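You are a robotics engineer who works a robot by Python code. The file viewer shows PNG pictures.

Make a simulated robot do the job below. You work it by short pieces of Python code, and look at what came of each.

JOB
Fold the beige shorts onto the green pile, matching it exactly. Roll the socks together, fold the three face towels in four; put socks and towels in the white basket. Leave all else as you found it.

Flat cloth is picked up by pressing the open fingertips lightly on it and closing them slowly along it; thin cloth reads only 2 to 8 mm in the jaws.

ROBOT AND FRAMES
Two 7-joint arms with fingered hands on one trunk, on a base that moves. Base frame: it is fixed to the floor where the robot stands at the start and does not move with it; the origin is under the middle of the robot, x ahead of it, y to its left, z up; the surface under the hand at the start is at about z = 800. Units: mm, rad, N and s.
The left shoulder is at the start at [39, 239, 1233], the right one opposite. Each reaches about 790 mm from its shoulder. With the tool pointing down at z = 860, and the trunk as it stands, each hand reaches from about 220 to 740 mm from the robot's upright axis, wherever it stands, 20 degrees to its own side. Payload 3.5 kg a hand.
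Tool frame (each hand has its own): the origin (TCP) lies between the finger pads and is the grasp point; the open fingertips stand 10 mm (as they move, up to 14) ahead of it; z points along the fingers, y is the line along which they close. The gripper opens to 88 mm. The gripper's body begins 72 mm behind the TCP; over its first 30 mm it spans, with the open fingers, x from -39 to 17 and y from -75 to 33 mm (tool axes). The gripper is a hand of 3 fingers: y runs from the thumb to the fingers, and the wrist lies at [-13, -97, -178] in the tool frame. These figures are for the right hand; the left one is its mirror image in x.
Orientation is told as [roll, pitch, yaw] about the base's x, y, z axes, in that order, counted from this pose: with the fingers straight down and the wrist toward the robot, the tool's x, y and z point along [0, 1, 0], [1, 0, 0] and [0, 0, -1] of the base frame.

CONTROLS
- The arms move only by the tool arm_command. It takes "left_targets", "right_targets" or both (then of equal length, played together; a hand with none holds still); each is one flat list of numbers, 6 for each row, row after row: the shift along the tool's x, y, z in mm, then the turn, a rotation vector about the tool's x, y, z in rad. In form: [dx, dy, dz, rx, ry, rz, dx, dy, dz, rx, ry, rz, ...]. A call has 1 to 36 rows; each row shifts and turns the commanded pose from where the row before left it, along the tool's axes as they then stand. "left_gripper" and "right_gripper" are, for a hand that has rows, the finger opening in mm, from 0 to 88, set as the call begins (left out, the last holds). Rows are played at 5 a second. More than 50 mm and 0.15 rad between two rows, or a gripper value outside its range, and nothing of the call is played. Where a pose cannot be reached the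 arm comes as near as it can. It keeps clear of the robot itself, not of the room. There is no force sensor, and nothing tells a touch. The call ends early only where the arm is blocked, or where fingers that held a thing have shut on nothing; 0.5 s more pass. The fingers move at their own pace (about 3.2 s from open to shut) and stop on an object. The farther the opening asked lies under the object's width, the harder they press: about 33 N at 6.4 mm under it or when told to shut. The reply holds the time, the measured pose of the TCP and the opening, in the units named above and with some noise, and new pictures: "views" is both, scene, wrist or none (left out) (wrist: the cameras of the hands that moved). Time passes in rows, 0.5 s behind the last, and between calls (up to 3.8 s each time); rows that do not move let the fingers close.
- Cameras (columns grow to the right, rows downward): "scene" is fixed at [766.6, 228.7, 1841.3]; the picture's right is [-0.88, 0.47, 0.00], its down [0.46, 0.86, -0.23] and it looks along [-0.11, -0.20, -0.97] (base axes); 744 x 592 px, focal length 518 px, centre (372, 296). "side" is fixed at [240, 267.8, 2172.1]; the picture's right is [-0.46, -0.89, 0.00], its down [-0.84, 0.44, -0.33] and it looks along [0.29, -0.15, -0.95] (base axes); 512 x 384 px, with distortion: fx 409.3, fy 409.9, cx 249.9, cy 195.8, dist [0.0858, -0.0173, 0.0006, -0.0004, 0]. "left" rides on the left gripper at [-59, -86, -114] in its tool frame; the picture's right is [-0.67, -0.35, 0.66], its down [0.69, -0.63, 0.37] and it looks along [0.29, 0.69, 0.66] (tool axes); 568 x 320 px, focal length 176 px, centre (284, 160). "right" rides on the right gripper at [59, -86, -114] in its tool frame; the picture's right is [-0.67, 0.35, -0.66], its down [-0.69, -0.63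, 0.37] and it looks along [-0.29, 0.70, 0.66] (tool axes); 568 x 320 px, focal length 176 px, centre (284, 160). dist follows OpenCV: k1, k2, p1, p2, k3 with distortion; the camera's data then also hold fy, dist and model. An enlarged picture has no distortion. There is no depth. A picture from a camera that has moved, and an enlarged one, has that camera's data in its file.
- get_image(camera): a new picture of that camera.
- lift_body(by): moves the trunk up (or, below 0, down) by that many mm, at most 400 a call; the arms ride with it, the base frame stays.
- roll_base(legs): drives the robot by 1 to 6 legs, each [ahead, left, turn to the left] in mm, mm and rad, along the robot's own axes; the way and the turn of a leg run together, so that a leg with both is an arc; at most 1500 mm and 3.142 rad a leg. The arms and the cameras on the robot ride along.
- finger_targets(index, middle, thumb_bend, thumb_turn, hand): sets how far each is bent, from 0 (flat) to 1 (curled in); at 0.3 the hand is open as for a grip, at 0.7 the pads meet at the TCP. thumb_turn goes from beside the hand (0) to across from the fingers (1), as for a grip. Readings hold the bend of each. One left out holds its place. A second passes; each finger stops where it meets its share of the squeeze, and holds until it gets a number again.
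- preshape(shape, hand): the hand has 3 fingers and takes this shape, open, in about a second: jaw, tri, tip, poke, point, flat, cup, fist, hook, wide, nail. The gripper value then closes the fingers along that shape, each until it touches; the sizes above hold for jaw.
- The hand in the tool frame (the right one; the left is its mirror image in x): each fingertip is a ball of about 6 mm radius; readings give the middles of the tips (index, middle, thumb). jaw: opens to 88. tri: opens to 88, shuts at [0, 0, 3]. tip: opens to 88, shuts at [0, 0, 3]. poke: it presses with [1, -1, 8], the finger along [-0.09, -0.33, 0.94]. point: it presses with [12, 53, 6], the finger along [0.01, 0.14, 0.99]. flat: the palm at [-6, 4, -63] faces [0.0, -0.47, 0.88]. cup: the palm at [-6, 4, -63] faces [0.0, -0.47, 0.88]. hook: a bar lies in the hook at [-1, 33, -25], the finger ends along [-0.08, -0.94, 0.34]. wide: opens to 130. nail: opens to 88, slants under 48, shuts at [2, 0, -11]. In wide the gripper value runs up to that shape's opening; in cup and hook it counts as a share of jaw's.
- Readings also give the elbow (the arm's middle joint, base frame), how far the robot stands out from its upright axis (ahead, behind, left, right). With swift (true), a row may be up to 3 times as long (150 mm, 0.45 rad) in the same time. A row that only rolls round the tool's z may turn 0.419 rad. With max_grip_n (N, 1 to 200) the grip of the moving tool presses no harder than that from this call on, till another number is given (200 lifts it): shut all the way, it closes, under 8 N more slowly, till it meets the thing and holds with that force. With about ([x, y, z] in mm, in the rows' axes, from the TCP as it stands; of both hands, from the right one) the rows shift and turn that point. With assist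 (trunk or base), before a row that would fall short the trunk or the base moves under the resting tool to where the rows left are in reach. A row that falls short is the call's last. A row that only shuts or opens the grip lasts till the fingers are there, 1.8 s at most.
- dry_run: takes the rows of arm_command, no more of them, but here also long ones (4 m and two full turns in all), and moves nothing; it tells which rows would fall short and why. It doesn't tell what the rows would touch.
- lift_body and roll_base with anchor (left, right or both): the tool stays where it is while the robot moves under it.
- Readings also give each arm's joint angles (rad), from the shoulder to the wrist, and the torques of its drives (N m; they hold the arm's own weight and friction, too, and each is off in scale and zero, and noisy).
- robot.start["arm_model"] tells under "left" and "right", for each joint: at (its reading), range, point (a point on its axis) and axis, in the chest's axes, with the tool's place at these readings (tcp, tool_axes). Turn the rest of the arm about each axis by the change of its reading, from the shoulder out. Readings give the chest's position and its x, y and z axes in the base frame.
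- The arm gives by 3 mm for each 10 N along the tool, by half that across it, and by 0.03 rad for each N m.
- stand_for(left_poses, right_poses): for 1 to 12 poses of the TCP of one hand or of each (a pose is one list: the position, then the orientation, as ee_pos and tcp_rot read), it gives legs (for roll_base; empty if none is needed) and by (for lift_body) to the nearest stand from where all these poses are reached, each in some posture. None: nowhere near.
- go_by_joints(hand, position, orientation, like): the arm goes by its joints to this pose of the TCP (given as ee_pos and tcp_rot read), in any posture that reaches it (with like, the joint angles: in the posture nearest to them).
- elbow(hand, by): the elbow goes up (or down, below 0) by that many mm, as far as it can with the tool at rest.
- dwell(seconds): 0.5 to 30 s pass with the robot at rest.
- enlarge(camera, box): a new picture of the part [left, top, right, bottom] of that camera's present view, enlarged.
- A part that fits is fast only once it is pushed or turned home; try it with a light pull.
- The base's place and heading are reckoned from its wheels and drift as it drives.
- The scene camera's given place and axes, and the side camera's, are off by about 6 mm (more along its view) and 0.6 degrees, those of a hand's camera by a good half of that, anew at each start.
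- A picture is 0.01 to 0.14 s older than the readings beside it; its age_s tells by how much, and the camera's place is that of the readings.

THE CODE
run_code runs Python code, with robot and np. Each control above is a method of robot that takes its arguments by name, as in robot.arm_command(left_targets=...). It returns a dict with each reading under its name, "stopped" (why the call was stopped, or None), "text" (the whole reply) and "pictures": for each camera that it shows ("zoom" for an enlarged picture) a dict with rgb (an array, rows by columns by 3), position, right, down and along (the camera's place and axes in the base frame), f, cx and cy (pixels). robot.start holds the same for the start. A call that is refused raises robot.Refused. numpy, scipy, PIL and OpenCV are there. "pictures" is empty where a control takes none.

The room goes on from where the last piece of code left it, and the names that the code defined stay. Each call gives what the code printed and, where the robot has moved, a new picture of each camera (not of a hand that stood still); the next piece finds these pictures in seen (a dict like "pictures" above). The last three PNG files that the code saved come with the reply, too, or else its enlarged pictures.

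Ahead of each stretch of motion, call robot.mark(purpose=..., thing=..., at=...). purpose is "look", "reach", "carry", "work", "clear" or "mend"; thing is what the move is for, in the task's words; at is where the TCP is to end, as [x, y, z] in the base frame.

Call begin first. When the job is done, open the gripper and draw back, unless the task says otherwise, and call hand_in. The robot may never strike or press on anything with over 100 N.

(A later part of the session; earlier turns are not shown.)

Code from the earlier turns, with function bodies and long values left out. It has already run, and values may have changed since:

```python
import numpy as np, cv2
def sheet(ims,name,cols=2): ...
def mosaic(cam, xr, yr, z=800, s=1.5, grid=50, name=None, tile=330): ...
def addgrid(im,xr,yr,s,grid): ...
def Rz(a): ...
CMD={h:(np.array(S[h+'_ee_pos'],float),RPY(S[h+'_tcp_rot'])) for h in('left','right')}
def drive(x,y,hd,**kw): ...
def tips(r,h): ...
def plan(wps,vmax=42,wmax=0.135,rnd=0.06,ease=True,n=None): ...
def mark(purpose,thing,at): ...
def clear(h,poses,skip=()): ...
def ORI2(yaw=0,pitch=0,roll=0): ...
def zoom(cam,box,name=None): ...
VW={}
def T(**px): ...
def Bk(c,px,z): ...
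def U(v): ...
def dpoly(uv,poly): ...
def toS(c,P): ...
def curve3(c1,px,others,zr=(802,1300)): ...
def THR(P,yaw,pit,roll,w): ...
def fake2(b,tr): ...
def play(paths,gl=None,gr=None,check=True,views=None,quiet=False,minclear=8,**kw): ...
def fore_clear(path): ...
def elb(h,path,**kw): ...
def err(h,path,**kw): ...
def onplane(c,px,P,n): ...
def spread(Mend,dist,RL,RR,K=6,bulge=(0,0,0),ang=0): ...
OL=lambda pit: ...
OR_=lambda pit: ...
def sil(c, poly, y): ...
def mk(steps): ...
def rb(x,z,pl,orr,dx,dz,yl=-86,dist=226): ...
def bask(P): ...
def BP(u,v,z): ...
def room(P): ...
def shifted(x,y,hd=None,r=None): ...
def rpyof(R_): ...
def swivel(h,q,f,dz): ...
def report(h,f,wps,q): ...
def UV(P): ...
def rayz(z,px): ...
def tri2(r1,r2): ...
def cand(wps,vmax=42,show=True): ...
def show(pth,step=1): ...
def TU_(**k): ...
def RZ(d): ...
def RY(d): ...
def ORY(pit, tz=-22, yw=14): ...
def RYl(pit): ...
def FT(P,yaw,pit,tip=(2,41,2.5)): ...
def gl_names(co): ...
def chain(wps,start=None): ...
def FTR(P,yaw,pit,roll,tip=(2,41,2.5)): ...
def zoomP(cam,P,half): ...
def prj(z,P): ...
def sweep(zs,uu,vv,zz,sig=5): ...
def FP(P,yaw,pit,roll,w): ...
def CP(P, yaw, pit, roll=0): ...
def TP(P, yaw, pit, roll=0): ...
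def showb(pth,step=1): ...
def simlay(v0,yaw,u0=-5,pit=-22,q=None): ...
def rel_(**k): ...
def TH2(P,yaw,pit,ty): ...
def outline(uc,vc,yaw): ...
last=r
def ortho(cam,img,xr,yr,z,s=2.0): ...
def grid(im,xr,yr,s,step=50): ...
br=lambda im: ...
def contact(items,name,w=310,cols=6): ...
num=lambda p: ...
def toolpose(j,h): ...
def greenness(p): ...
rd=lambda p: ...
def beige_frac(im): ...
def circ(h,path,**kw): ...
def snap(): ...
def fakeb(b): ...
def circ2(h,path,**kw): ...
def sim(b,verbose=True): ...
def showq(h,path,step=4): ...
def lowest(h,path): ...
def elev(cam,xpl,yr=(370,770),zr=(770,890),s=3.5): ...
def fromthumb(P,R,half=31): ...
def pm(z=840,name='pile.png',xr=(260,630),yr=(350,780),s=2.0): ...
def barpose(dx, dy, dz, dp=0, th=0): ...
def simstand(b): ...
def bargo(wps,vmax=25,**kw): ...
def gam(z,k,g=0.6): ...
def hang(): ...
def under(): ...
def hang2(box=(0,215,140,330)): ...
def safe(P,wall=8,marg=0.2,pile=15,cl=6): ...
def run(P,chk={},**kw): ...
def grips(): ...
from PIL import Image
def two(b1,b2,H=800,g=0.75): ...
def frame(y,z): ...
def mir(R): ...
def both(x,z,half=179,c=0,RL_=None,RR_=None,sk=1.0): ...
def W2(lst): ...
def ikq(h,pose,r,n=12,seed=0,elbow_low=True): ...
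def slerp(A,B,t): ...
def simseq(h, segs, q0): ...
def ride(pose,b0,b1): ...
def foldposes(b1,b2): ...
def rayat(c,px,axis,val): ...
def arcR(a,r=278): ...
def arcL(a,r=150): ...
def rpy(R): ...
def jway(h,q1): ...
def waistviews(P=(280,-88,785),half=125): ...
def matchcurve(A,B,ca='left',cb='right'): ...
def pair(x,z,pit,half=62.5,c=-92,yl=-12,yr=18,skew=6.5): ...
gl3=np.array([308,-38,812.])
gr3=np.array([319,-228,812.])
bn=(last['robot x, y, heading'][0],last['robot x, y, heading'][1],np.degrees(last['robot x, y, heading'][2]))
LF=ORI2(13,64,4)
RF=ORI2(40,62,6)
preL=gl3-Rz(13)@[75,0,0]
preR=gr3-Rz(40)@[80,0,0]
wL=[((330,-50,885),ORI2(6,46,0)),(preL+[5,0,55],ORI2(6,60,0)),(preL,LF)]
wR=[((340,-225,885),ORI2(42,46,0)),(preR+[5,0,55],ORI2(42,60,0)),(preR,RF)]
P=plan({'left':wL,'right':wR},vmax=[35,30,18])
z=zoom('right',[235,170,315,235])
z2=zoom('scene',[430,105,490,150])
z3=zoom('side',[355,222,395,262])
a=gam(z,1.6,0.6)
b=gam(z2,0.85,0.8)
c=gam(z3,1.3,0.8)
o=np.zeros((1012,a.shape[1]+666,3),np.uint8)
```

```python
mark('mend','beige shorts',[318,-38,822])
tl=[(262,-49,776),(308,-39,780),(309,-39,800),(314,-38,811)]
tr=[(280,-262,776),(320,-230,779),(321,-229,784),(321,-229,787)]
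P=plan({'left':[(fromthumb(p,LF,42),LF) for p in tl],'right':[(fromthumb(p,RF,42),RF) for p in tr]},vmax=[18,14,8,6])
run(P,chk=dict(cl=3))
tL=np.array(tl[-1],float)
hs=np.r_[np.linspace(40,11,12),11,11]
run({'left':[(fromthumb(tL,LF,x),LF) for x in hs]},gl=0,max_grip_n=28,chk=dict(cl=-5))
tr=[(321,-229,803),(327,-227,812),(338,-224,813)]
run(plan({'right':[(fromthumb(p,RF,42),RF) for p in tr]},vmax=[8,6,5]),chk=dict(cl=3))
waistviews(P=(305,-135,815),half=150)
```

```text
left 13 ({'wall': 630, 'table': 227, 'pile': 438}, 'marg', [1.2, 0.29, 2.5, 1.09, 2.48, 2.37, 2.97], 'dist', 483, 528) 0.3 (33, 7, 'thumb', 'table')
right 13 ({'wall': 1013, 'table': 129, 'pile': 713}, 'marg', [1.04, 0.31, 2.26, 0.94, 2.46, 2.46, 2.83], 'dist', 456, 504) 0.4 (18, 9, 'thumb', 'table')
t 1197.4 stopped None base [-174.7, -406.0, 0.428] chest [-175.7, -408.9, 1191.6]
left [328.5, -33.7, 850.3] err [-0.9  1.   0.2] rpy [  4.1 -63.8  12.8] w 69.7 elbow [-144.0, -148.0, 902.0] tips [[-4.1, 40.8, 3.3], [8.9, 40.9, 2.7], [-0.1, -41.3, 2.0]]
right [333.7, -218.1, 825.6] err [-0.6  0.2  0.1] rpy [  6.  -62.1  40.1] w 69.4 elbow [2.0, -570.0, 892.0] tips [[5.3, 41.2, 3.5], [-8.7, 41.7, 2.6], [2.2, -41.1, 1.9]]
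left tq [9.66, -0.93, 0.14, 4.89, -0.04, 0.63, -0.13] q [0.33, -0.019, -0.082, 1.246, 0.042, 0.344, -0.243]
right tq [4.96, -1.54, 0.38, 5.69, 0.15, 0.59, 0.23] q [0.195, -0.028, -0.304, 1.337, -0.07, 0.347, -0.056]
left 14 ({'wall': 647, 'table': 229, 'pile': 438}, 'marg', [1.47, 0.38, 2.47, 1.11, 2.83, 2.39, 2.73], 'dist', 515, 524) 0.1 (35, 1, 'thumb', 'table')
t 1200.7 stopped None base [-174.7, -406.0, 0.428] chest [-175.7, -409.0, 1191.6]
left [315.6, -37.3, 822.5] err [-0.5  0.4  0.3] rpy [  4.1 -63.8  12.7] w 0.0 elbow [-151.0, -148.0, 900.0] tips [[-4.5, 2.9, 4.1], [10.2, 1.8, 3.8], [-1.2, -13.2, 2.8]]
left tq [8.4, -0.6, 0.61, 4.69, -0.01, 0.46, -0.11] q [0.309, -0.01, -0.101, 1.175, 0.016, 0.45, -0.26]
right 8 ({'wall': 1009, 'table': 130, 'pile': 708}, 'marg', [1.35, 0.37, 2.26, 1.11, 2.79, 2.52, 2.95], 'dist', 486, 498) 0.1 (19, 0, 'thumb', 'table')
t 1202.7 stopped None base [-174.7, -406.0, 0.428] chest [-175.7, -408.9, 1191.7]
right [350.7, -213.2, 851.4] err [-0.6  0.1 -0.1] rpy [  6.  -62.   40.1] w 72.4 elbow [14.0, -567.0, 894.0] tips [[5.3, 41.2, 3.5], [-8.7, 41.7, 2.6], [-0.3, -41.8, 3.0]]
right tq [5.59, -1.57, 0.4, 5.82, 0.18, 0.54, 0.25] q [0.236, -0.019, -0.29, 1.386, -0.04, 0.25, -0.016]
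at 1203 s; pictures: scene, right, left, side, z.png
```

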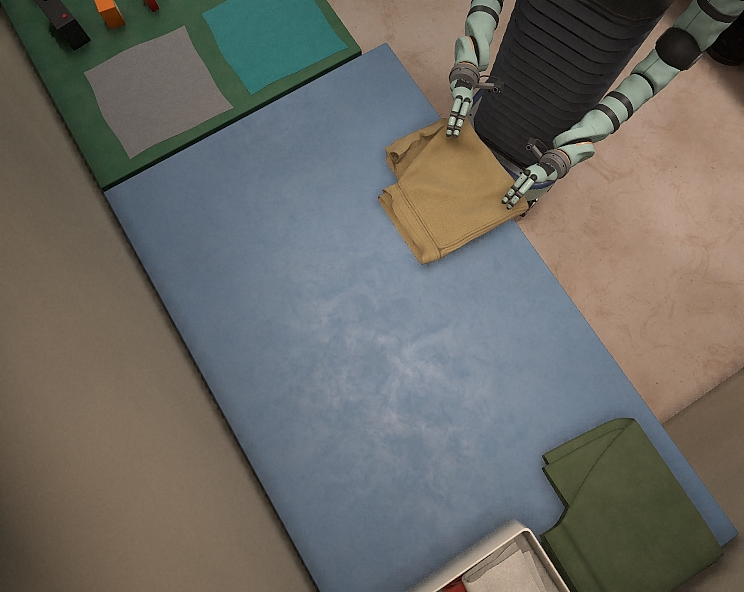

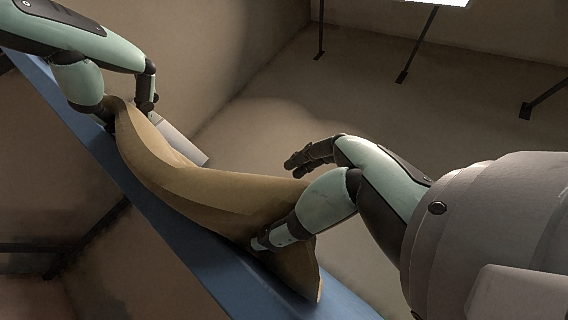

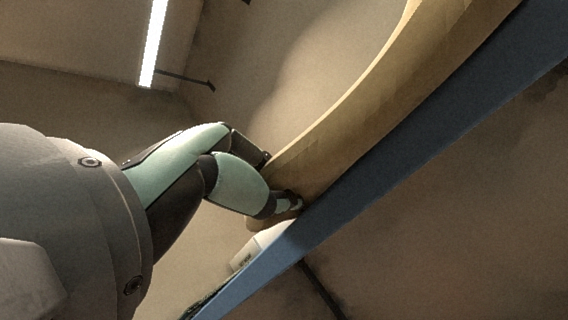

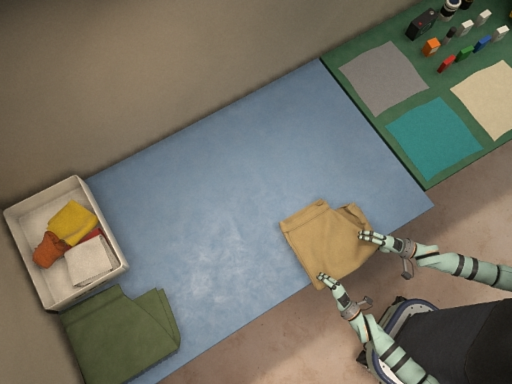

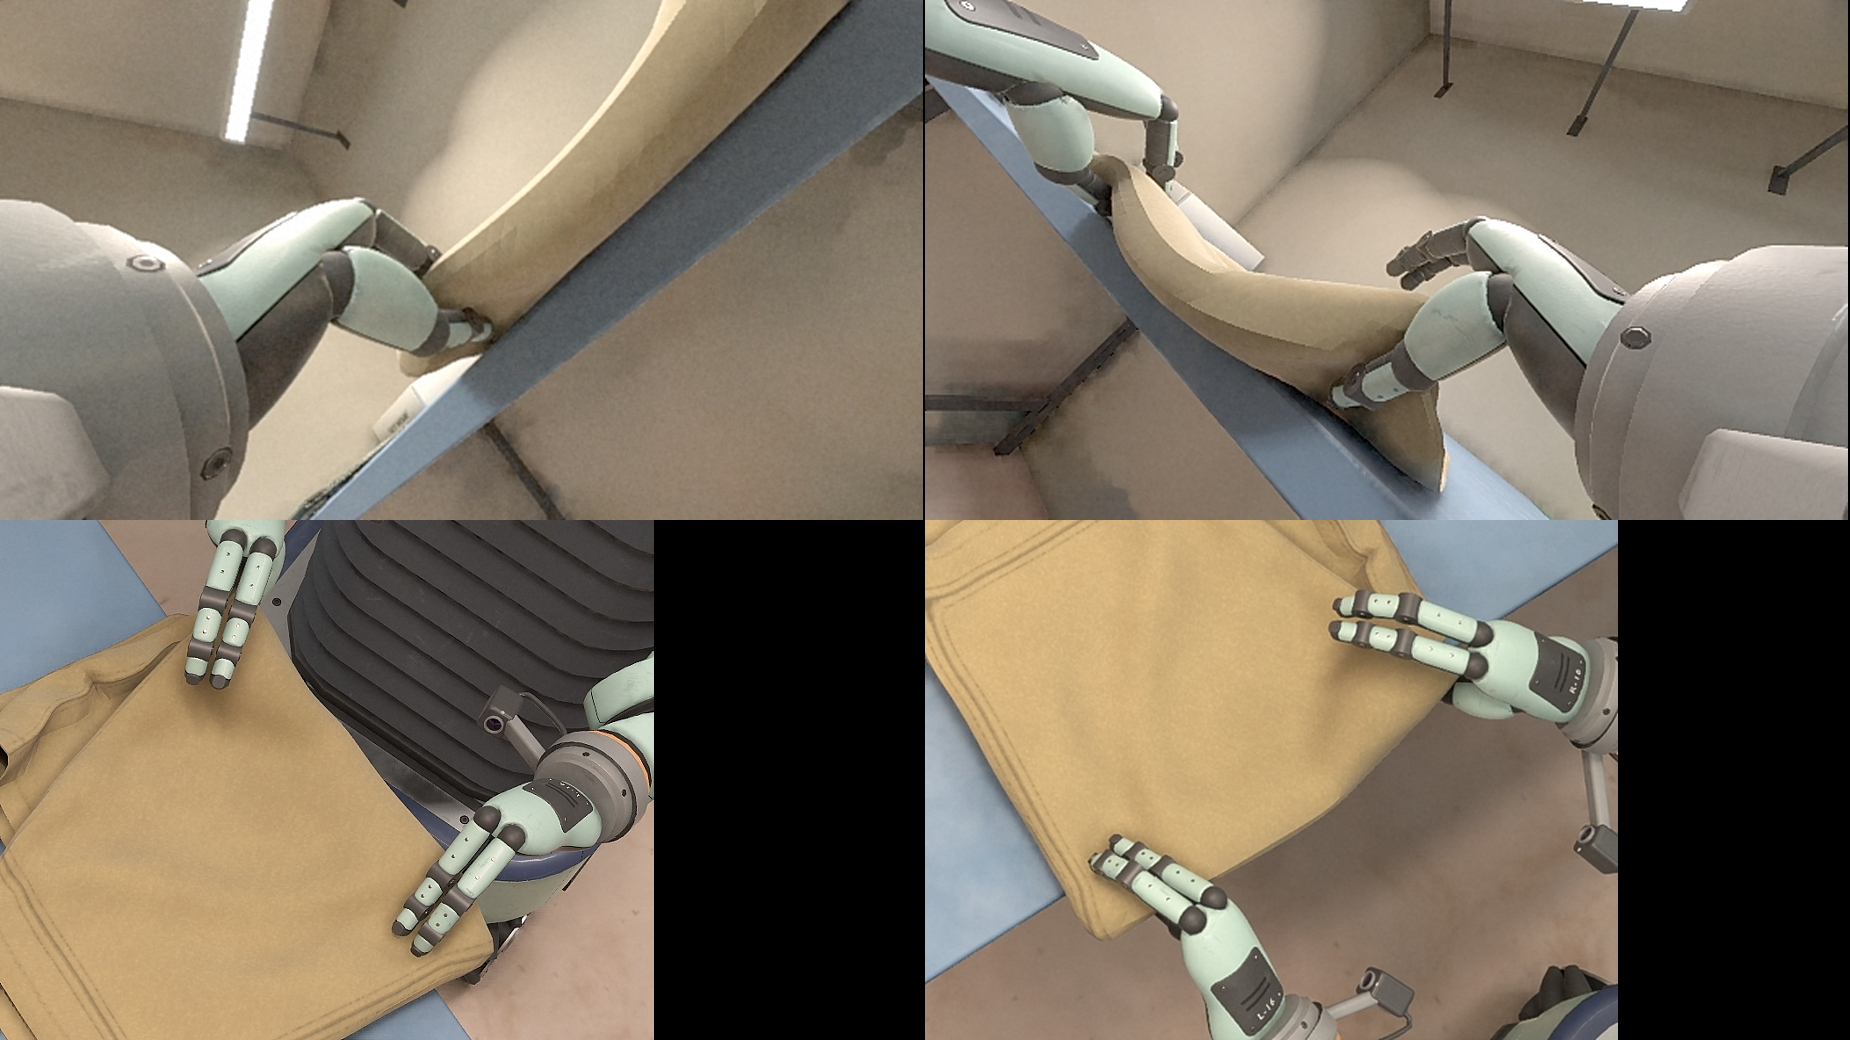

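```python
tR=np.array(tr[-1],float)
mark('mend','beige shorts',[340,-222,824])
run({'right':[(fromthumb(tR,RF,x),RF) for x in hs]},gr=0,max_grip_n=28,chk=dict(cl=-5))
pm(z=815,xr=(200,640),yr=(-330,120),s=1.8)
waistviews(P=(305,-135,815),half=150)
```

```text
right 14 ({'wall': 1011, 'table': 127, 'pile': 708}, 'marg', [1.37, 0.38, 2.27, 1.15, 2.8, 2.5, 2.96], 'dist', 492, 501) 0.1 (13, 10, 'thumb', 'table')
t 1205.8 stopped None base [-174.7, -406.0, 0.428] chest [-175.6, -408.8, 1191.6]
right [339.8, -222.2, 824.0] err [-0.3  0.4 -0.1] rpy [  5.9 -62.   40.1] w 0.0 elbow [7.0, -573.0, 893.0] tips [[6.3, 2.3, 2.7], [-8.9, 2.4, 3.8], [0.4, -13.8, 3.3]]
right tq [5.29, -1.95, 0.56, 5.91, 0.12, 0.54, 0.23] q [0.206, -0.012, -0.302, 1.325, -0.065, 0.354, -0.045]
at 1206 s; pictures: scene, right, side, pile.png, z.png
```

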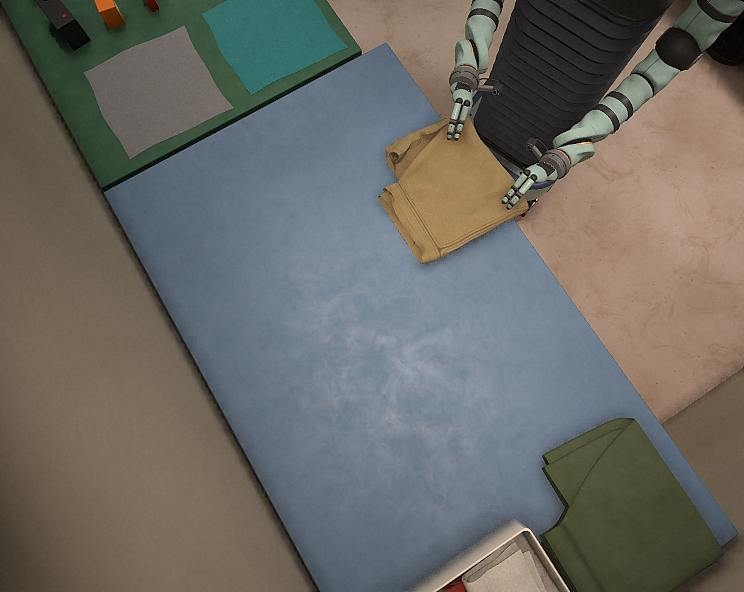

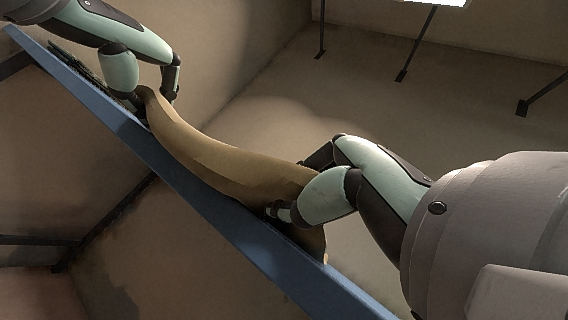

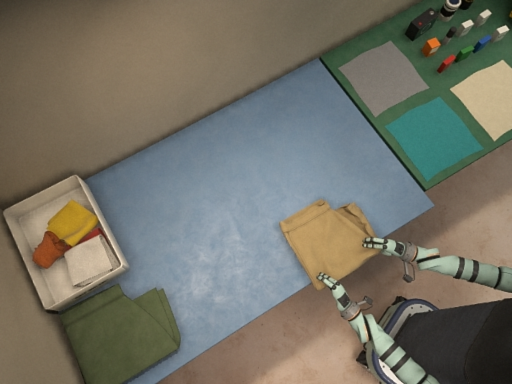

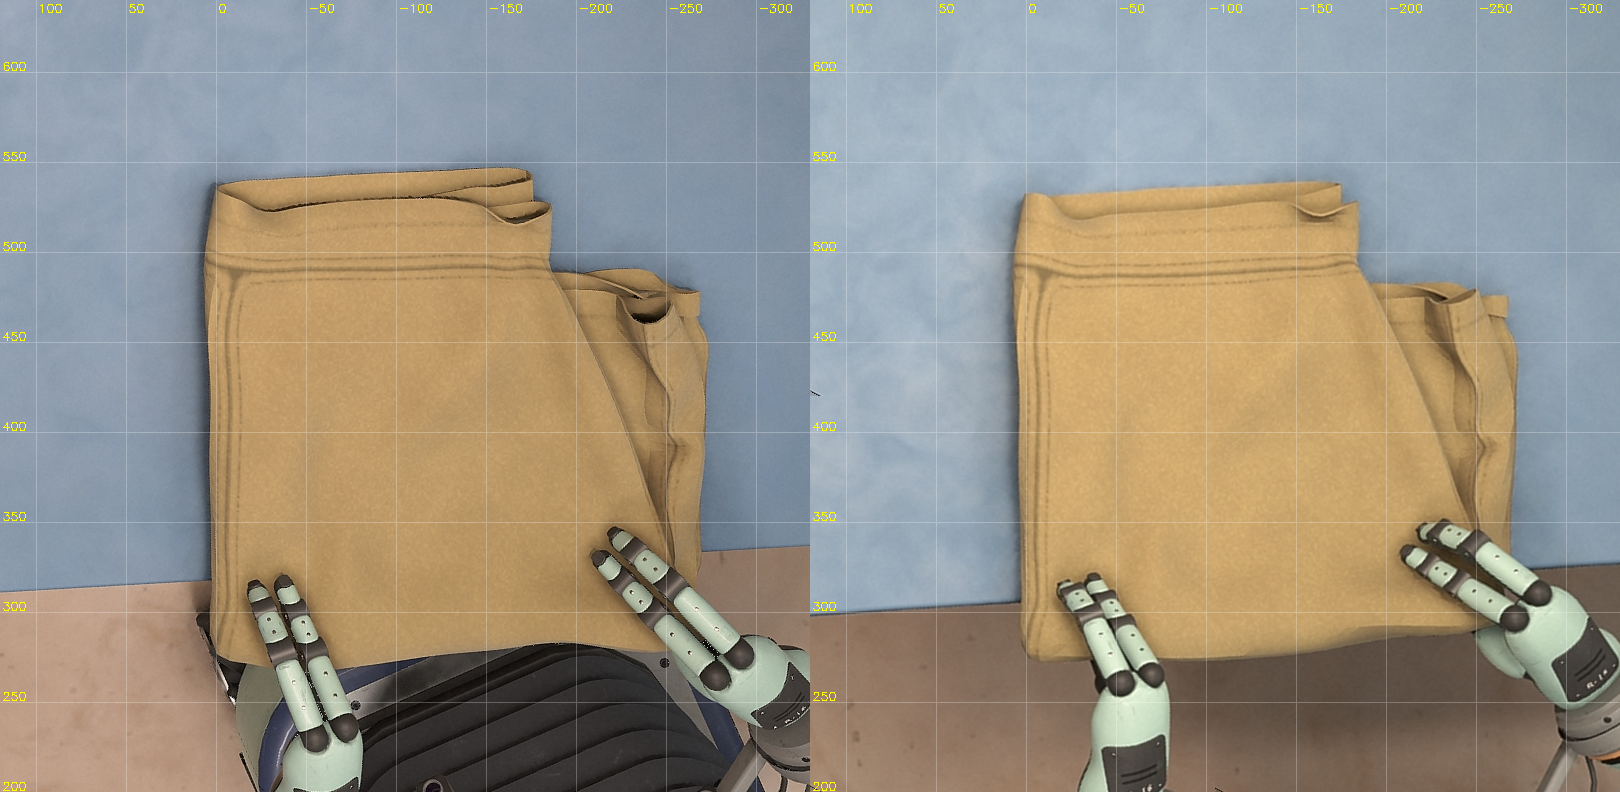

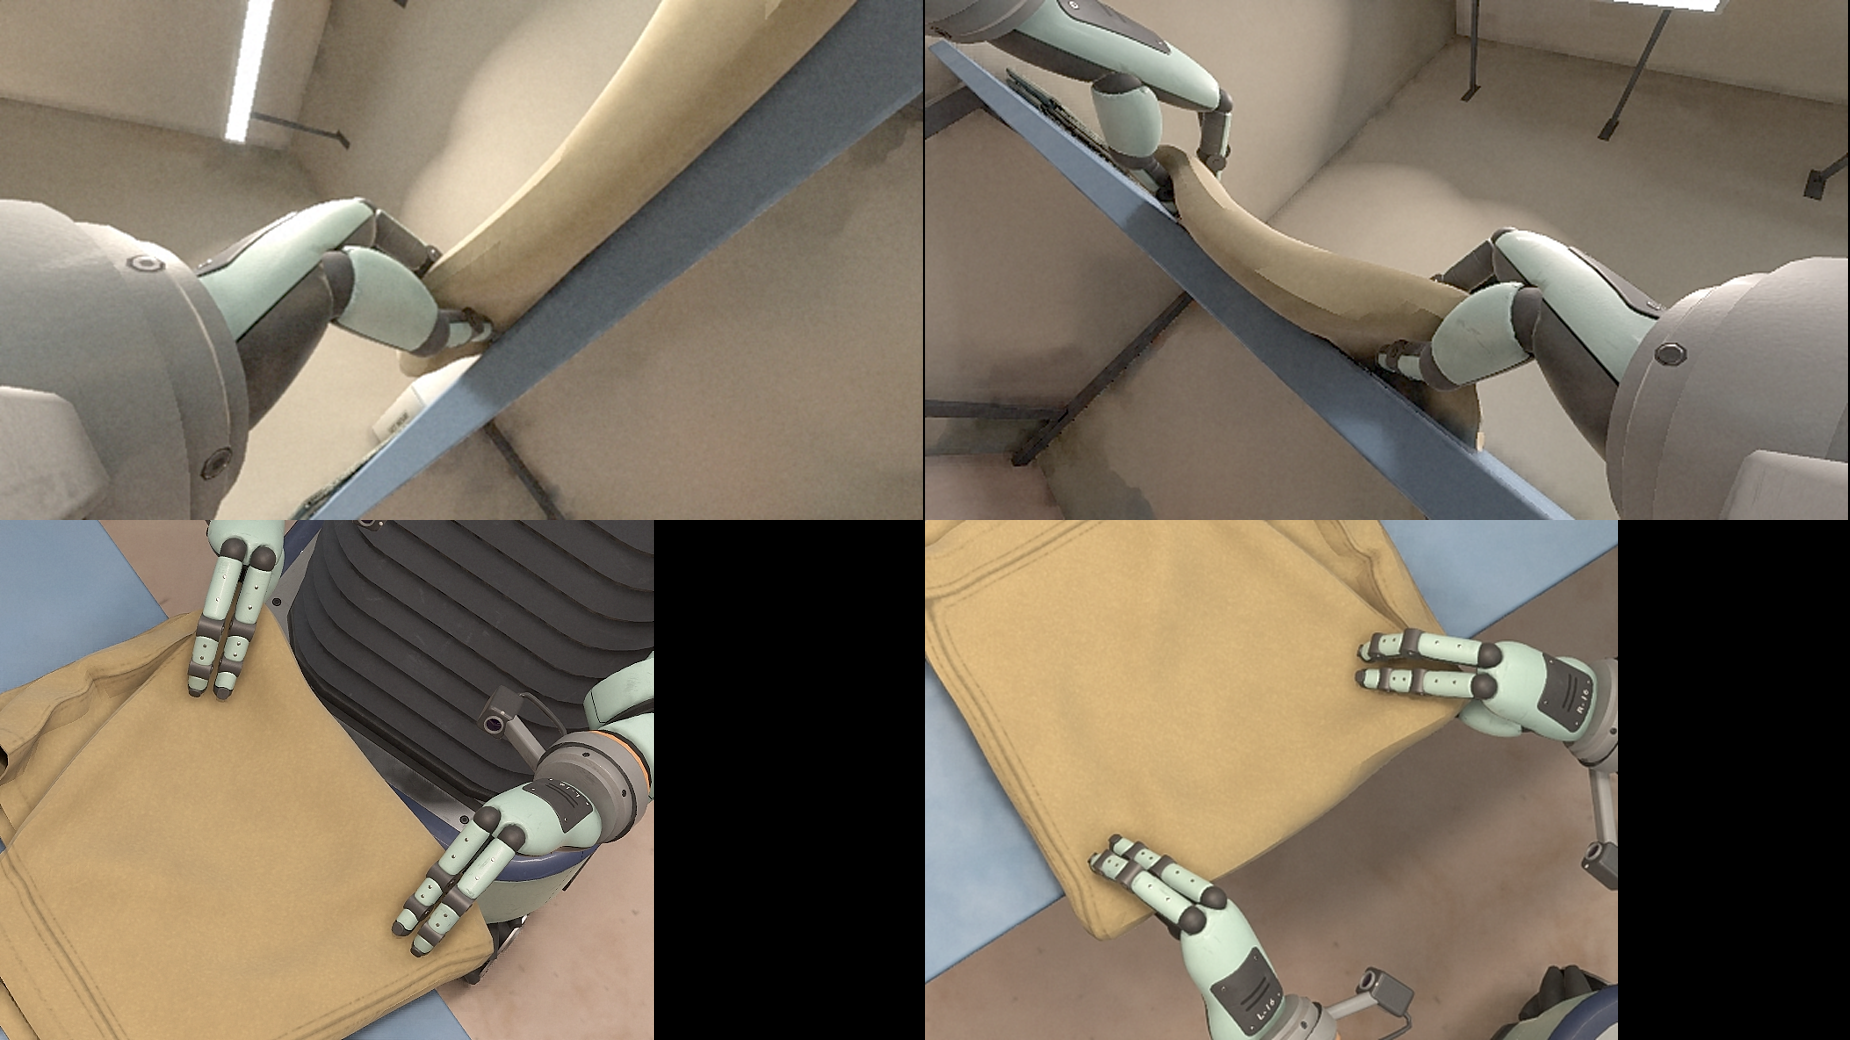

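```python
def ortho(c,xr,yr,z,s=2.0): return mosaic(c,xr,yr,z=z,s=s,grid=0)
xrB,yrB=(230,590),(-320,40); xrG,yrG=(280,640),(410,770)
ims={}
for c in ('scene','side'):
    ims[c,'B']=ortho(c,xrB,yrB,812); ims[c,'G']=ortho(c,xrG,yrG,826)
sheet([addgrid(ims['scene','G'].copy(),xrG,yrG,2.0,50),addgrid(ims['side','G'].copy(),xrG,yrG,2.0,50),addgrid(ims['scene','B'].copy(),xrB,yrB,2.0,50),addgrid(ims['side','B'].copy(),xrB,yrB,2.0,50)],'pile.png')
GL0=CMD['left']; GR0=CMD['right']; print(GL0[0],GR0[0])
```

```text
[316.12469419 -37.72424976 822.1986444 ] [ 340.13955021 -222.61406086  824.11312277]
at 1206 s; pictures: pile.png
```

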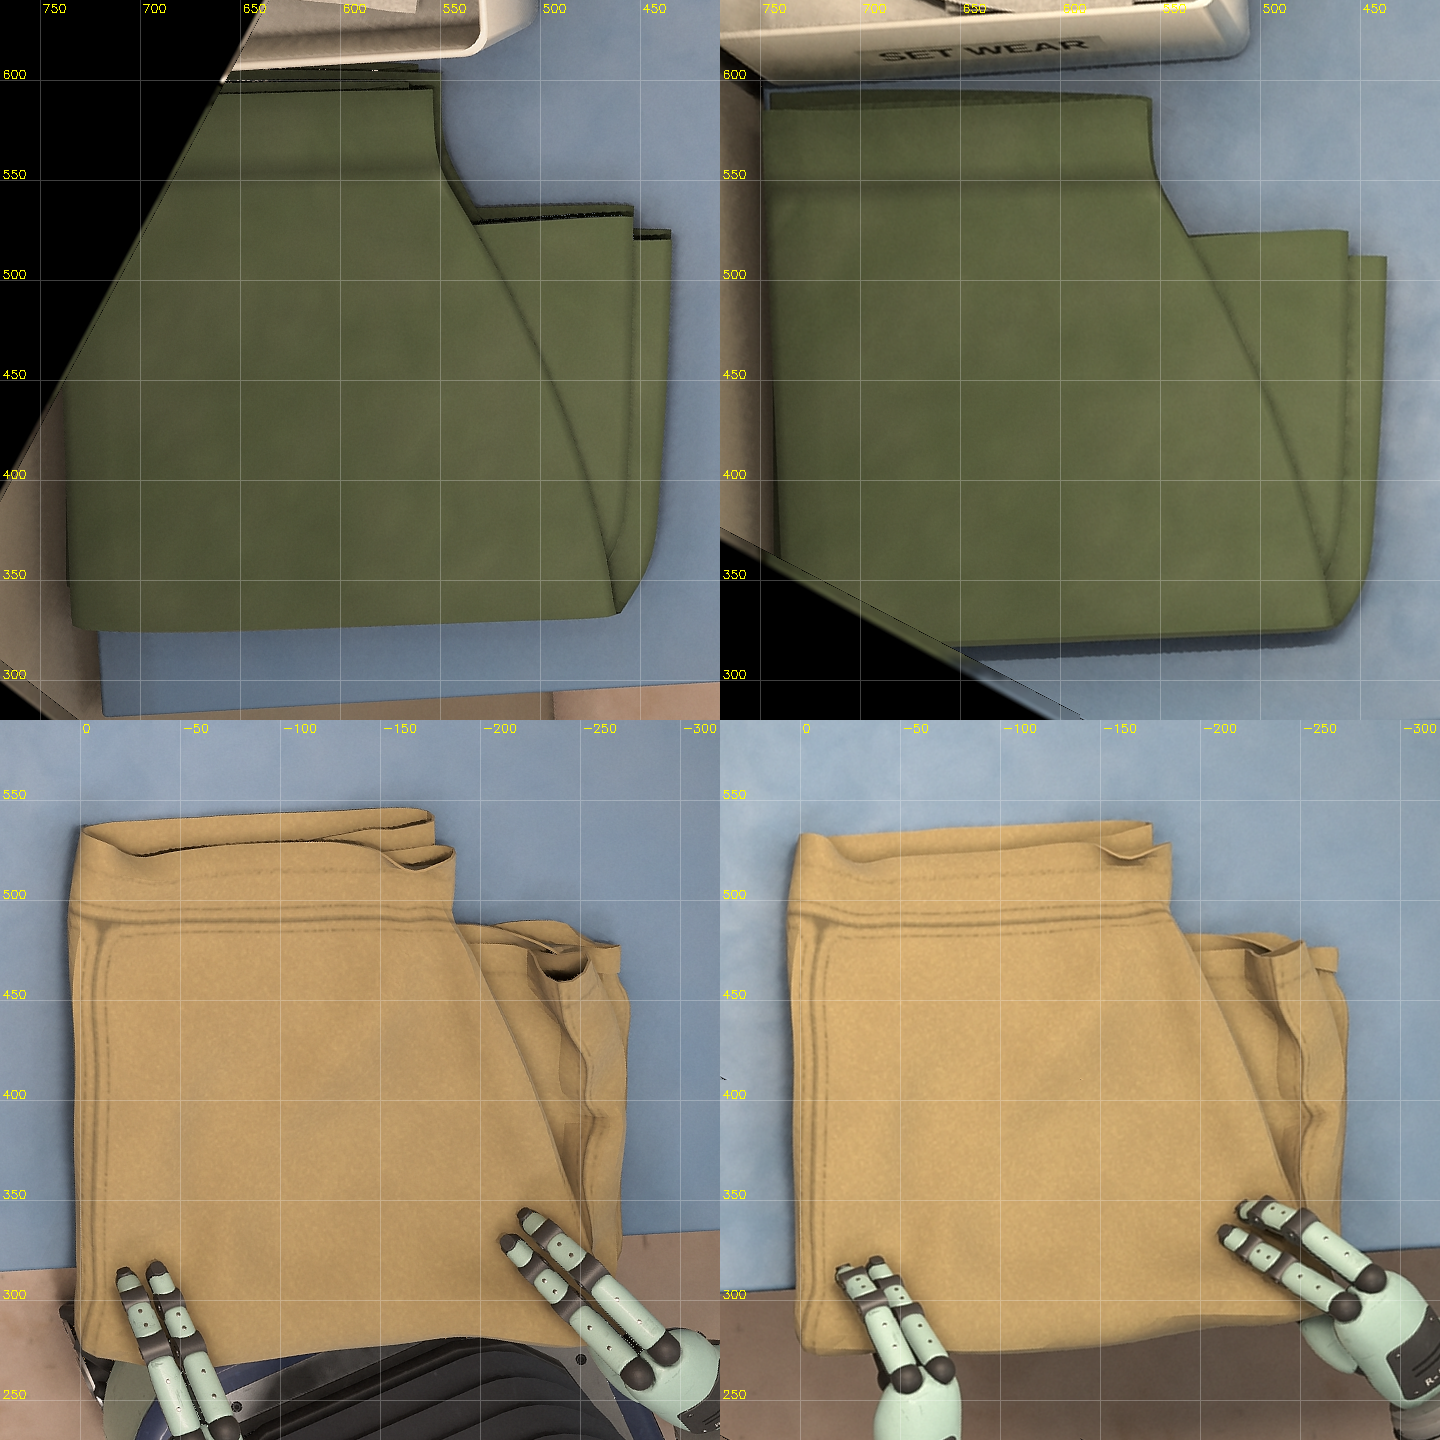

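```python
def bar(pL,phi,th=0,dp=0,spread=1.5):
    # left TCP, hang angle phi (deg), bar turned by th about the left hand
    M=Rz(th); f=np.radians(phi); off=np.array([6.5+17.5*np.cos(f),-184.9-spread,2*np.cos(f)-17.5*np.sin(f)])
    return {'left':(np.array(pL,float),M@ORI2(13,64-dp,4)),'right':(np.array(pL,float)+M@off,M@ORI2(40,62-dp,6))}
mark('carry','beige shorts',[360,698,853])
P=plan(W2([bar((322,-38,860),12,dp=1),bar((360,-36,940),45,dp=4),bar((425,-33,1030),80,dp=7),bar((450,-32,1085),90,dp=8),bar((452,-32,1135),90,dp=8)]),vmax=[10,16,18,16,16])
run(P)
robot.dwell(seconds=1)
waistviews(P=(460,-130,1020),half=170)
```

```text
left 25 ({'wall': 616, 'table': 230, 'pile': 438}, 'marg', [1.45, 0.19, 2.27, 1.04, 2.75, 2.22, 2.74], 'dist', 474, 523) 0.4 (40, 1, 'thumb', 'table')
Traceback (most recent call last):
  File "code577", line 7, in <module>
    run(P)
    ~~~^^^
  File "code486", line 6, in run
    safe(P,**chk); r=play(P,minclear=-30,**kw)
    ~~~~^^^^^^^^^
  File "code486", line 4, in safe
    if c[0]['wall']<wall or c[0]['pile']<pile or c[0]['table']<pile or min(c[2])<marg or e>3 or k[0]<cl: raise RuntimeError('unsafe')
                                                                                                         ^^^^^^^^^^^^^^^^^^^^^^^^^^^^
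RuntimeError: unsafe
at 1206 s; pictures: none, as the robot has not moved
```

```python
P=plan(W2([bar((322,-38,860),12,dp=1),bar((360,-30,940),45,dp=4),bar((425,-10,1030),80,dp=7,th=-2),bar((448,15,1085),90,dp=8,th=-4),bar((450,35,1135),90,dp=8,th=-5.5)]),vmax=[10,16,18,16,16])
run(P)
robot.dwell(seconds=1)
waistviews(P=(455,-60,1020),half=170)
```

```text
left 25 ({'wall': 603, 'table': 230, 'pile': 430}, 'marg', [1.45, 0.31, 2.45, 1.05, 2.39, 2.27, 2.74], 'dist', 475, 523) 0.4 (40, 1, 'thumb', 'table')
right 25 ({'wall': 971, 'table': 128, 'pile': 699}, 'marg', [1.35, 0.25, 2.27, 0.87, 2.68, 2.07, 2.67], 'dist', 442, 499) 0.4 (13, 0, 'thumb', 'table')
t 1212.1 stopped None base [-174.7, -406.0, 0.428] chest [-173.7, -407.7, 1191.8]
left [450.0, 36.1, 1135.5] err [0.  1.1 0.5] rpy [  4.1 -56.    7.6] w 0.0 elbow [-7.0, -41.0, 1030.0] tips [[-6.5, 2.8, 3.4], [10.4, 3.3, 4.3], [-1.2, -13.2, 2.8]]
right [437.3, -151.2, 1117.1] err [-1.3 -0.  -0.4] rpy [  6.1 -53.9  34.6] w 0.0 elbow [177.0, -510.0, 994.0] tips [[6.3, 2.3, 2.7], [-8.9, 2.4, 3.8], [0.4, -13.8, 3.3]]
left tq [15.96, 2.98, 2.49, 5.13, -0.08, 0.75, -0.09] q [0.979, 0.251, -0.031, 1.292, 0.41, -0.583, 0.18]
right tq [9.8, 0.77, 2.64, 4.57, -0.3, 0.5, 0.23] q [0.869, 0.155, -0.339, 1.62, 0.033, -0.883, 0.853]
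at 1213 s; pictures: scene, right, left, side, z.png
```

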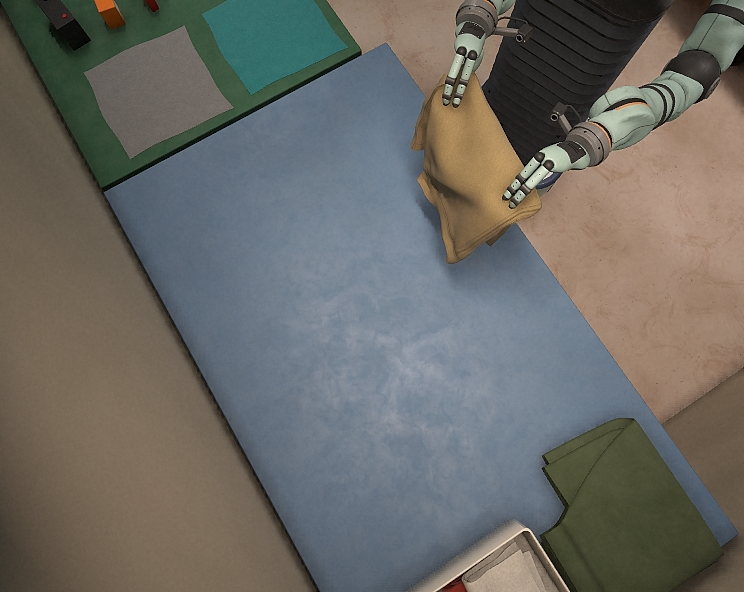

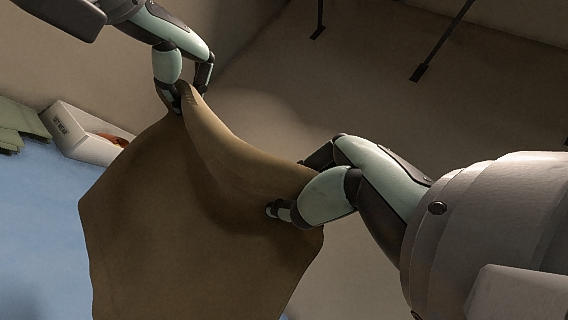

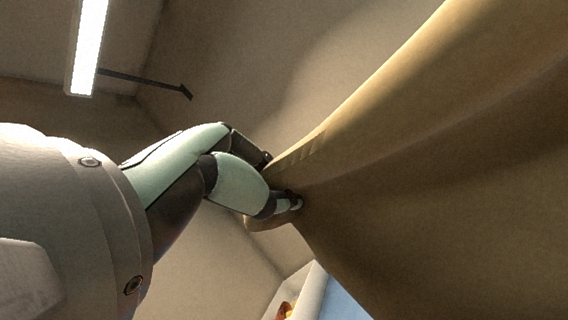

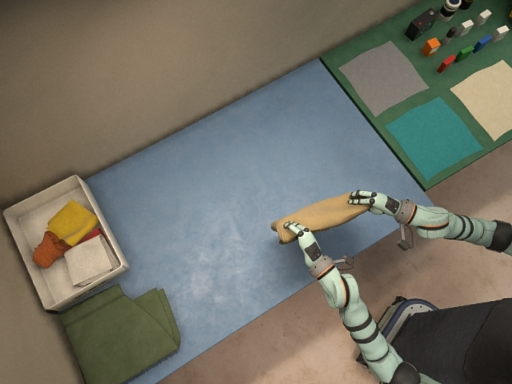

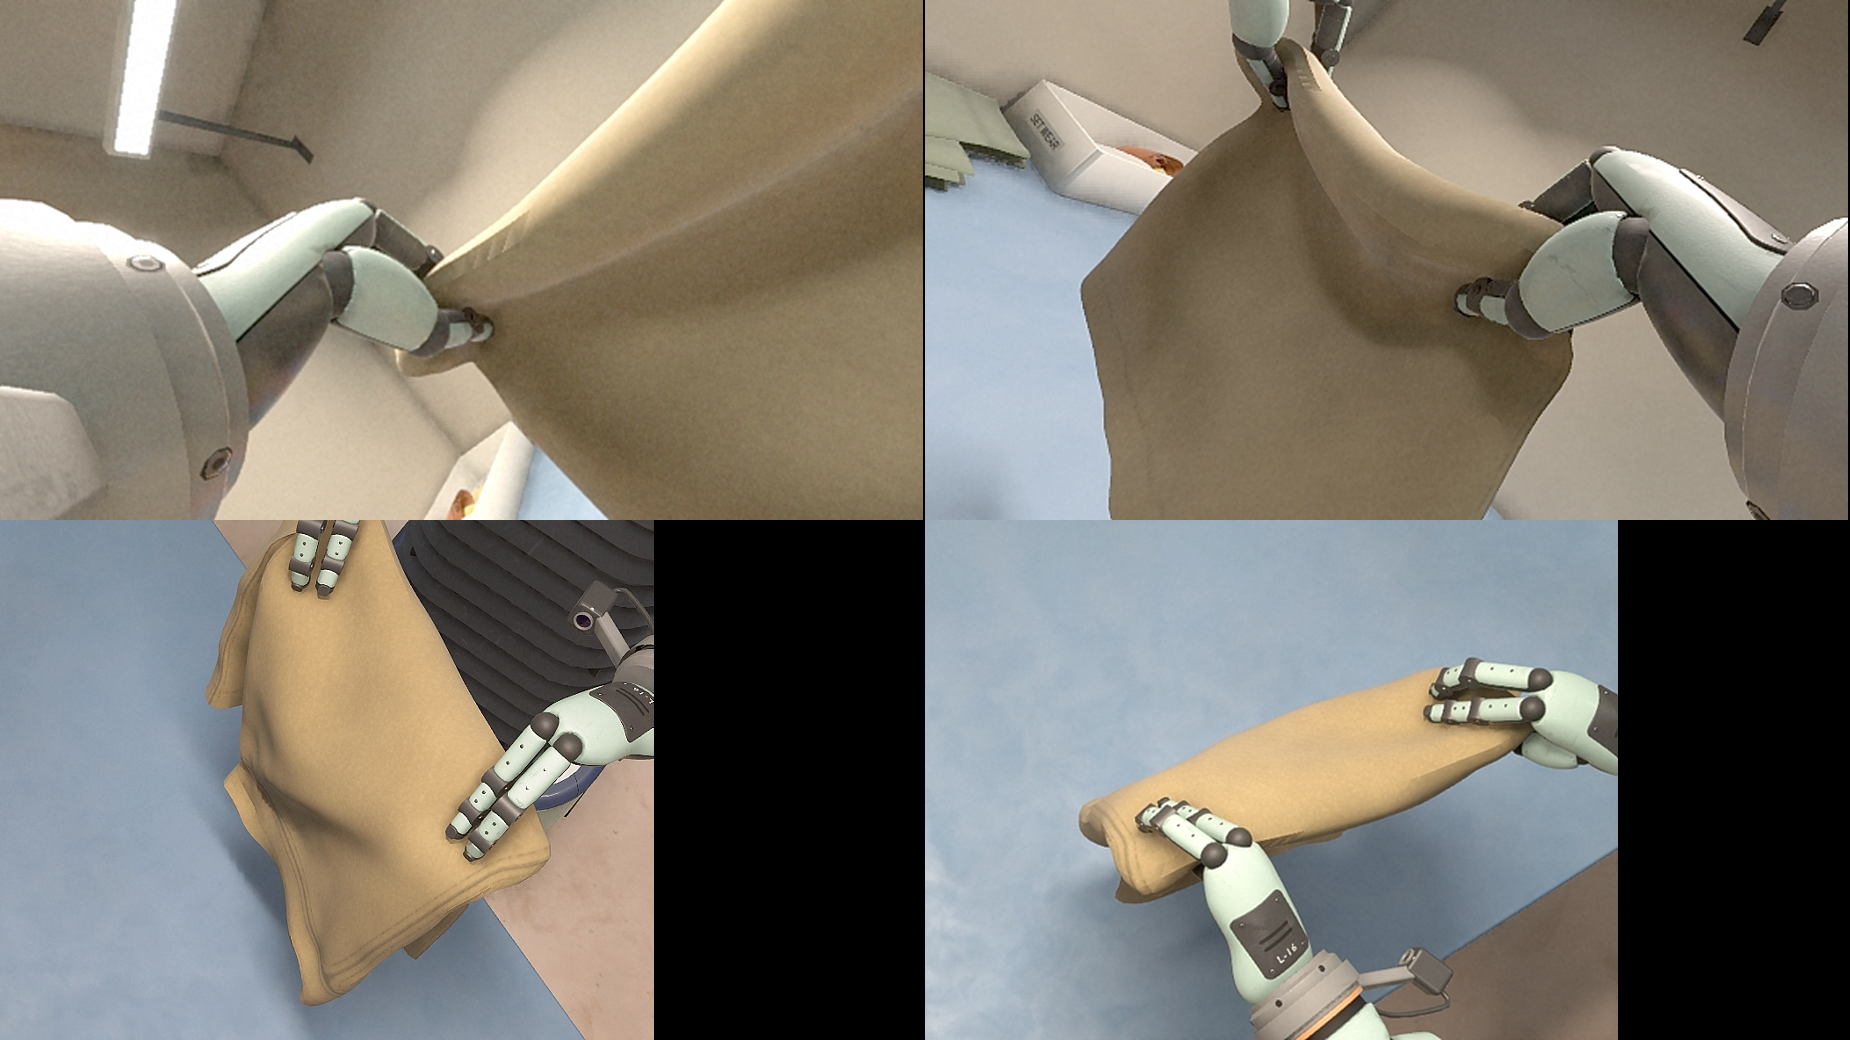

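```python
print('leg inner corner',T(scene=(414,958),side=(1117,897),right=(1083,290)))
print('waist left',T(scene=(303,1002),side=(1082,832)))
for z in (900,915,930): print(z,'waist L',Bk('scene',(303,1002),z),'waist mid',Bk('scene',(283,880),z),'waist R',Bk('scene',(225,780),z))
for z in (960,975,990): print(z,'leg outer',Bk('scene',(207,700),z),Bk('scene',(225,708),z))
z1=zoom('scene',[400,110,520,275]); z2=zoom('right',[40,150,340,320])
a=gam(z1,1.5,0.8); b=gam(z2,1.5,0.5)
o=np.zeros((a.shape[0],a.shape[1]+b.shape[1],3),np.uint8); o[:,:a.shape[1]]=a; o[:b.shape[0],a.shape[1]:]=b
Image.fromarray(o).save('z.png')
```

```text
leg inner corner (array([447.8,  55. , 949.9]), [5.5, 2.1, 6.9])
waist left (array([509.9,  42.1, 893.3]), [4.8, 4.8])
900 waist L [511.8  38.5 900. ] waist mid [477.7 -49.6 900. ] waist R [ 476.2 -139.6  900. ]
915 waist L [515.9  41.4 915. ] waist mid [482.4 -45.3 915. ] waist R [ 480.9 -133.8  915. ]
930 waist L [520.1  44.4 930. ] waist mid [487.1 -41.  930. ] waist R [ 485.6 -128.   930. ]
960 leg outer [ 476.1 -176.5  960. ] [ 467.8 -165.   960. ]
975 leg outer [ 481.1 -169.7  975. ] [ 473.  -158.4  975. ]
990 leg outer [ 486.2 -162.9  990. ] [ 478.2 -151.8  990. ]
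at 1213 s; pictures: z.png
```

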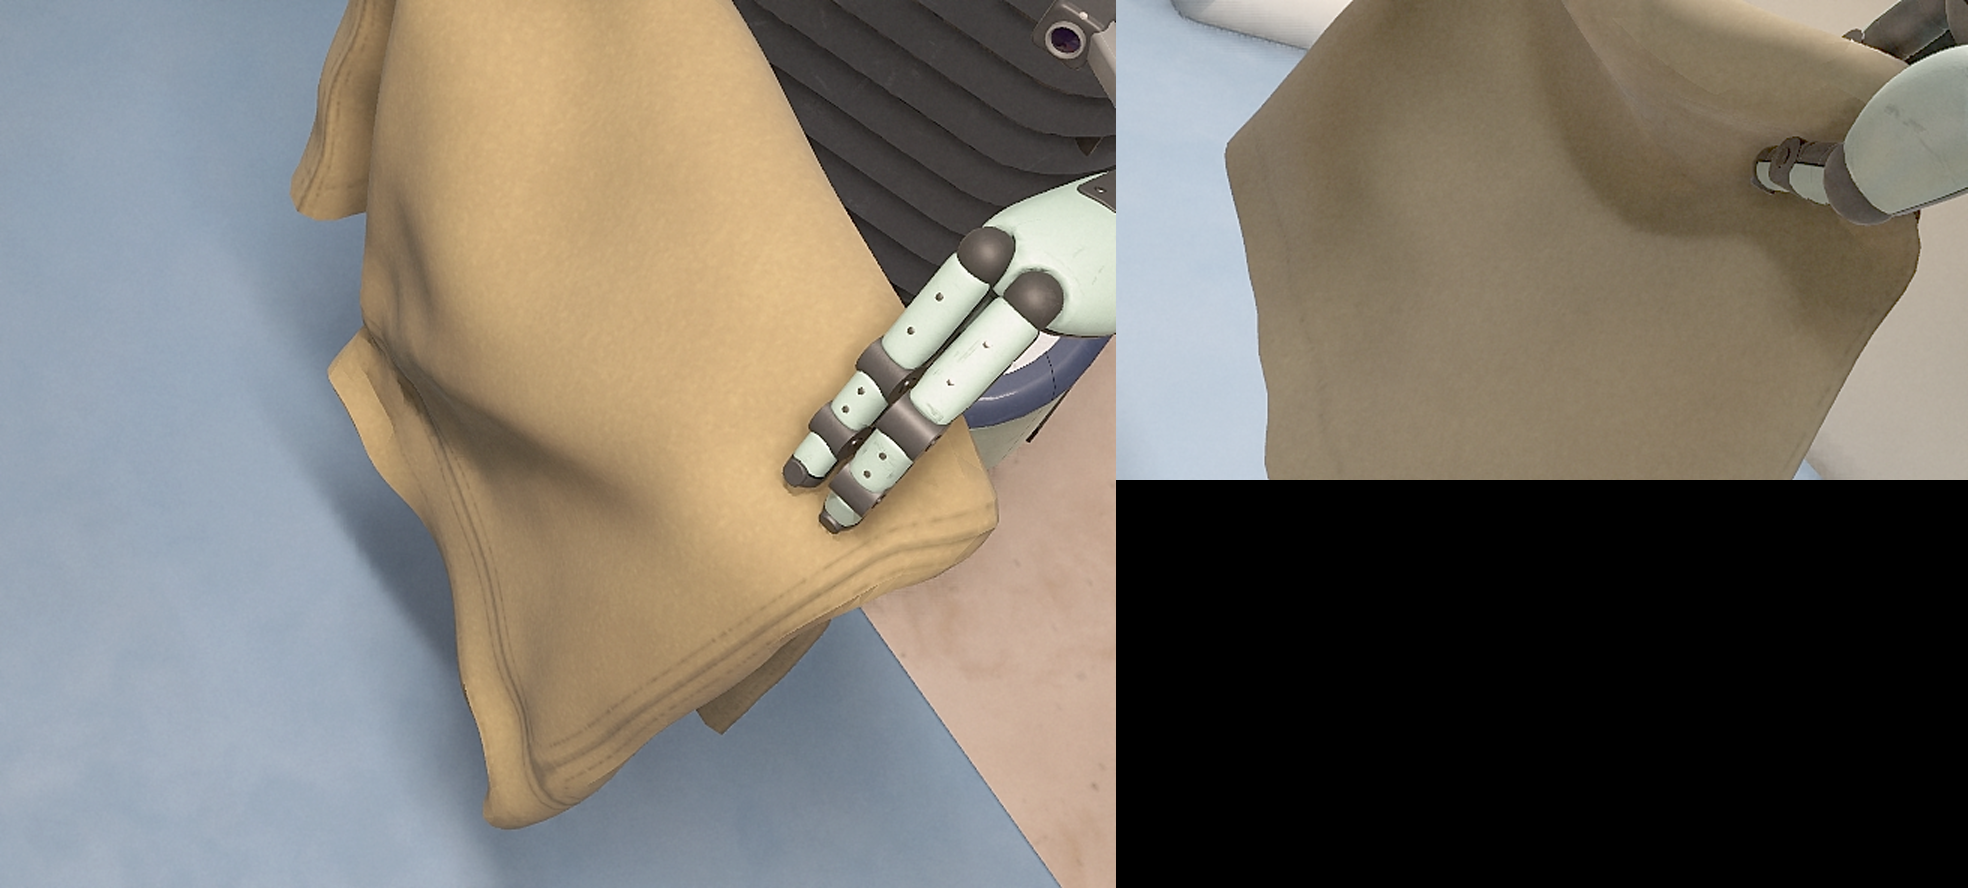

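```python
bn=(last['robot x, y, heading'][0],last['robot x, y, heading'][1],np.degrees(last['robot x, y, heading'][2]))
LAY=[((525,696,1100),90,8),((525,696,1064),90,8),((560,697,1058),90,8),((550,697,1040),88,8),((532,697,1020),85,7),((528,696,995),82,7),((500,696,972),70,6),((440,695,918),45,3),((385,694,875),20,1),((366,694,856),3,0)]
for b in [(24,130,36),(30,140,33),(20,110,36),(10,130,36)]:
    print(b)
    for h in ('left','right'):
        st=ride(CMD[h],bn,b); poses=[st]+[bar(p,f,dp=d)[h] for p,f,d in LAY]
        simseq(h,[(b,poses)],last[h+'_joint angles']); print('      start',st[0].round(),clear(h,chain(poses[1:],poses[0])))
```

```text
(24, 130, 36)
   (24, 130, 36) ({'wall': 38, 'table': 127, 'pile': 96}, 'marg', [1.57, 0.65, 2.01, 1.0, 2.14, 2.25, 2.83], 'dist', 504, 539) err 0.2 q [ 0.42  0.64 -0.55  1.2   0.52  0.61 -0.11] elb [-75. 546. 960.]
      start [ 548.  686. 1135.] (18, 79, 'cam', 'table')
   (24, 130, 36) ({'wall': 381, 'table': 47, 'pile': 108}, 'marg', [1.52, 0.23, 1.84, 0.88, 1.21, 1.94, 0.82], 'dist', 445, 521) err 0.2 q [ 0.37 -0.17 -0.73  1.17 -1.65 -0.85  2.18] elb [227.  75. 911.]
      start [ 574.  502. 1117.] (9, 79, 'wrist', 'table')
(30, 140, 33)
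   (30, 140, 33) ({'wall': 18, 'table': 120, 'pile': 89}, 'marg', [1.44, 0.65, 2.14, 1.09, 2.2, 2.29, 2.83], 'dist', 482, 518) err 0.3 q [ 0.29  0.63 -0.42  1.3   0.47  0.56 -0.1 ] elb [-80. 547. 949.]
      start [ 583.  668. 1135.] (18, 79, 'cam', 'table')
   (30, 140, 33) ({'wall': 381, 'table': 48, 'pile': 108}, 'marg', [1.51, 0.22, 1.79, 0.88, 1.2, 1.94, 0.82], 'dist', 445, 521) err 0.3 q [ 0.36 -0.18 -0.77  1.18 -1.66 -0.84  2.18] elb [224.  75. 911.]
      start [ 599.  482. 1118.] (9, 79, 'wrist', 'table')
(20, 110, 36)
   (20, 110, 36) ({'wall': 58, 'table': 130, 'pile': 99}, 'marg', [1.66, 0.65, 1.88, 0.87, 1.97, 2.16, 2.83], 'dist', 506, 553) err 0.3 q [ 0.51  0.69 -0.68  1.1   0.62  0.7  -0.14] elb [-66. 545. 977.]
      start [ 544.  666. 1135.] (18, 79, 'cam', 'table')
   (20, 110, 36) ({'wall': 391, 'table': 53, 'pile': 111}, 'marg', [1.61, 0.2, 1.84, 0.91, 1.23, 1.97, 0.77], 'dist', 450, 536) err 0.2 q [ 0.45 -0.2  -0.73  1.06 -1.63 -0.89  2.23] elb [232.  77. 922.]
      start [ 570.  482. 1117.] (9, 79, 'wrist', 'table')
(10, 130, 36)
   (10, 130, 36) ({'wall': 44, 'table': 132, 'pile': 101}, 'marg', [1.61, 0.65, 1.99, 0.9, 2.12, 2.25, 2.83], 'dist', 506, 550) err 0.3 q [ 0.46  0.62 -0.57  1.15  0.53  0.61 -0.12] elb [-75. 547. 961.]
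      start [ 534.  686. 1135.] (18, 79, 'cam', 'table')
   (10, 130, 36) ({'wall': 381, 'table': 50, 'pile': 109}, 'marg', [1.53, 0.23, 1.88, 0.91, 1.18, 1.96, 0.81], 'dist', 449, 522) err 0.3 q [ 0.38 -0.17 -0.69  1.16 -1.68 -0.82  2.19] elb [217.  76. 912.]
      start [ 560.  502. 1117.] (9, 79, 'wrist', 'table')
at 1213 s; pictures: none, as the robot has not moved
```

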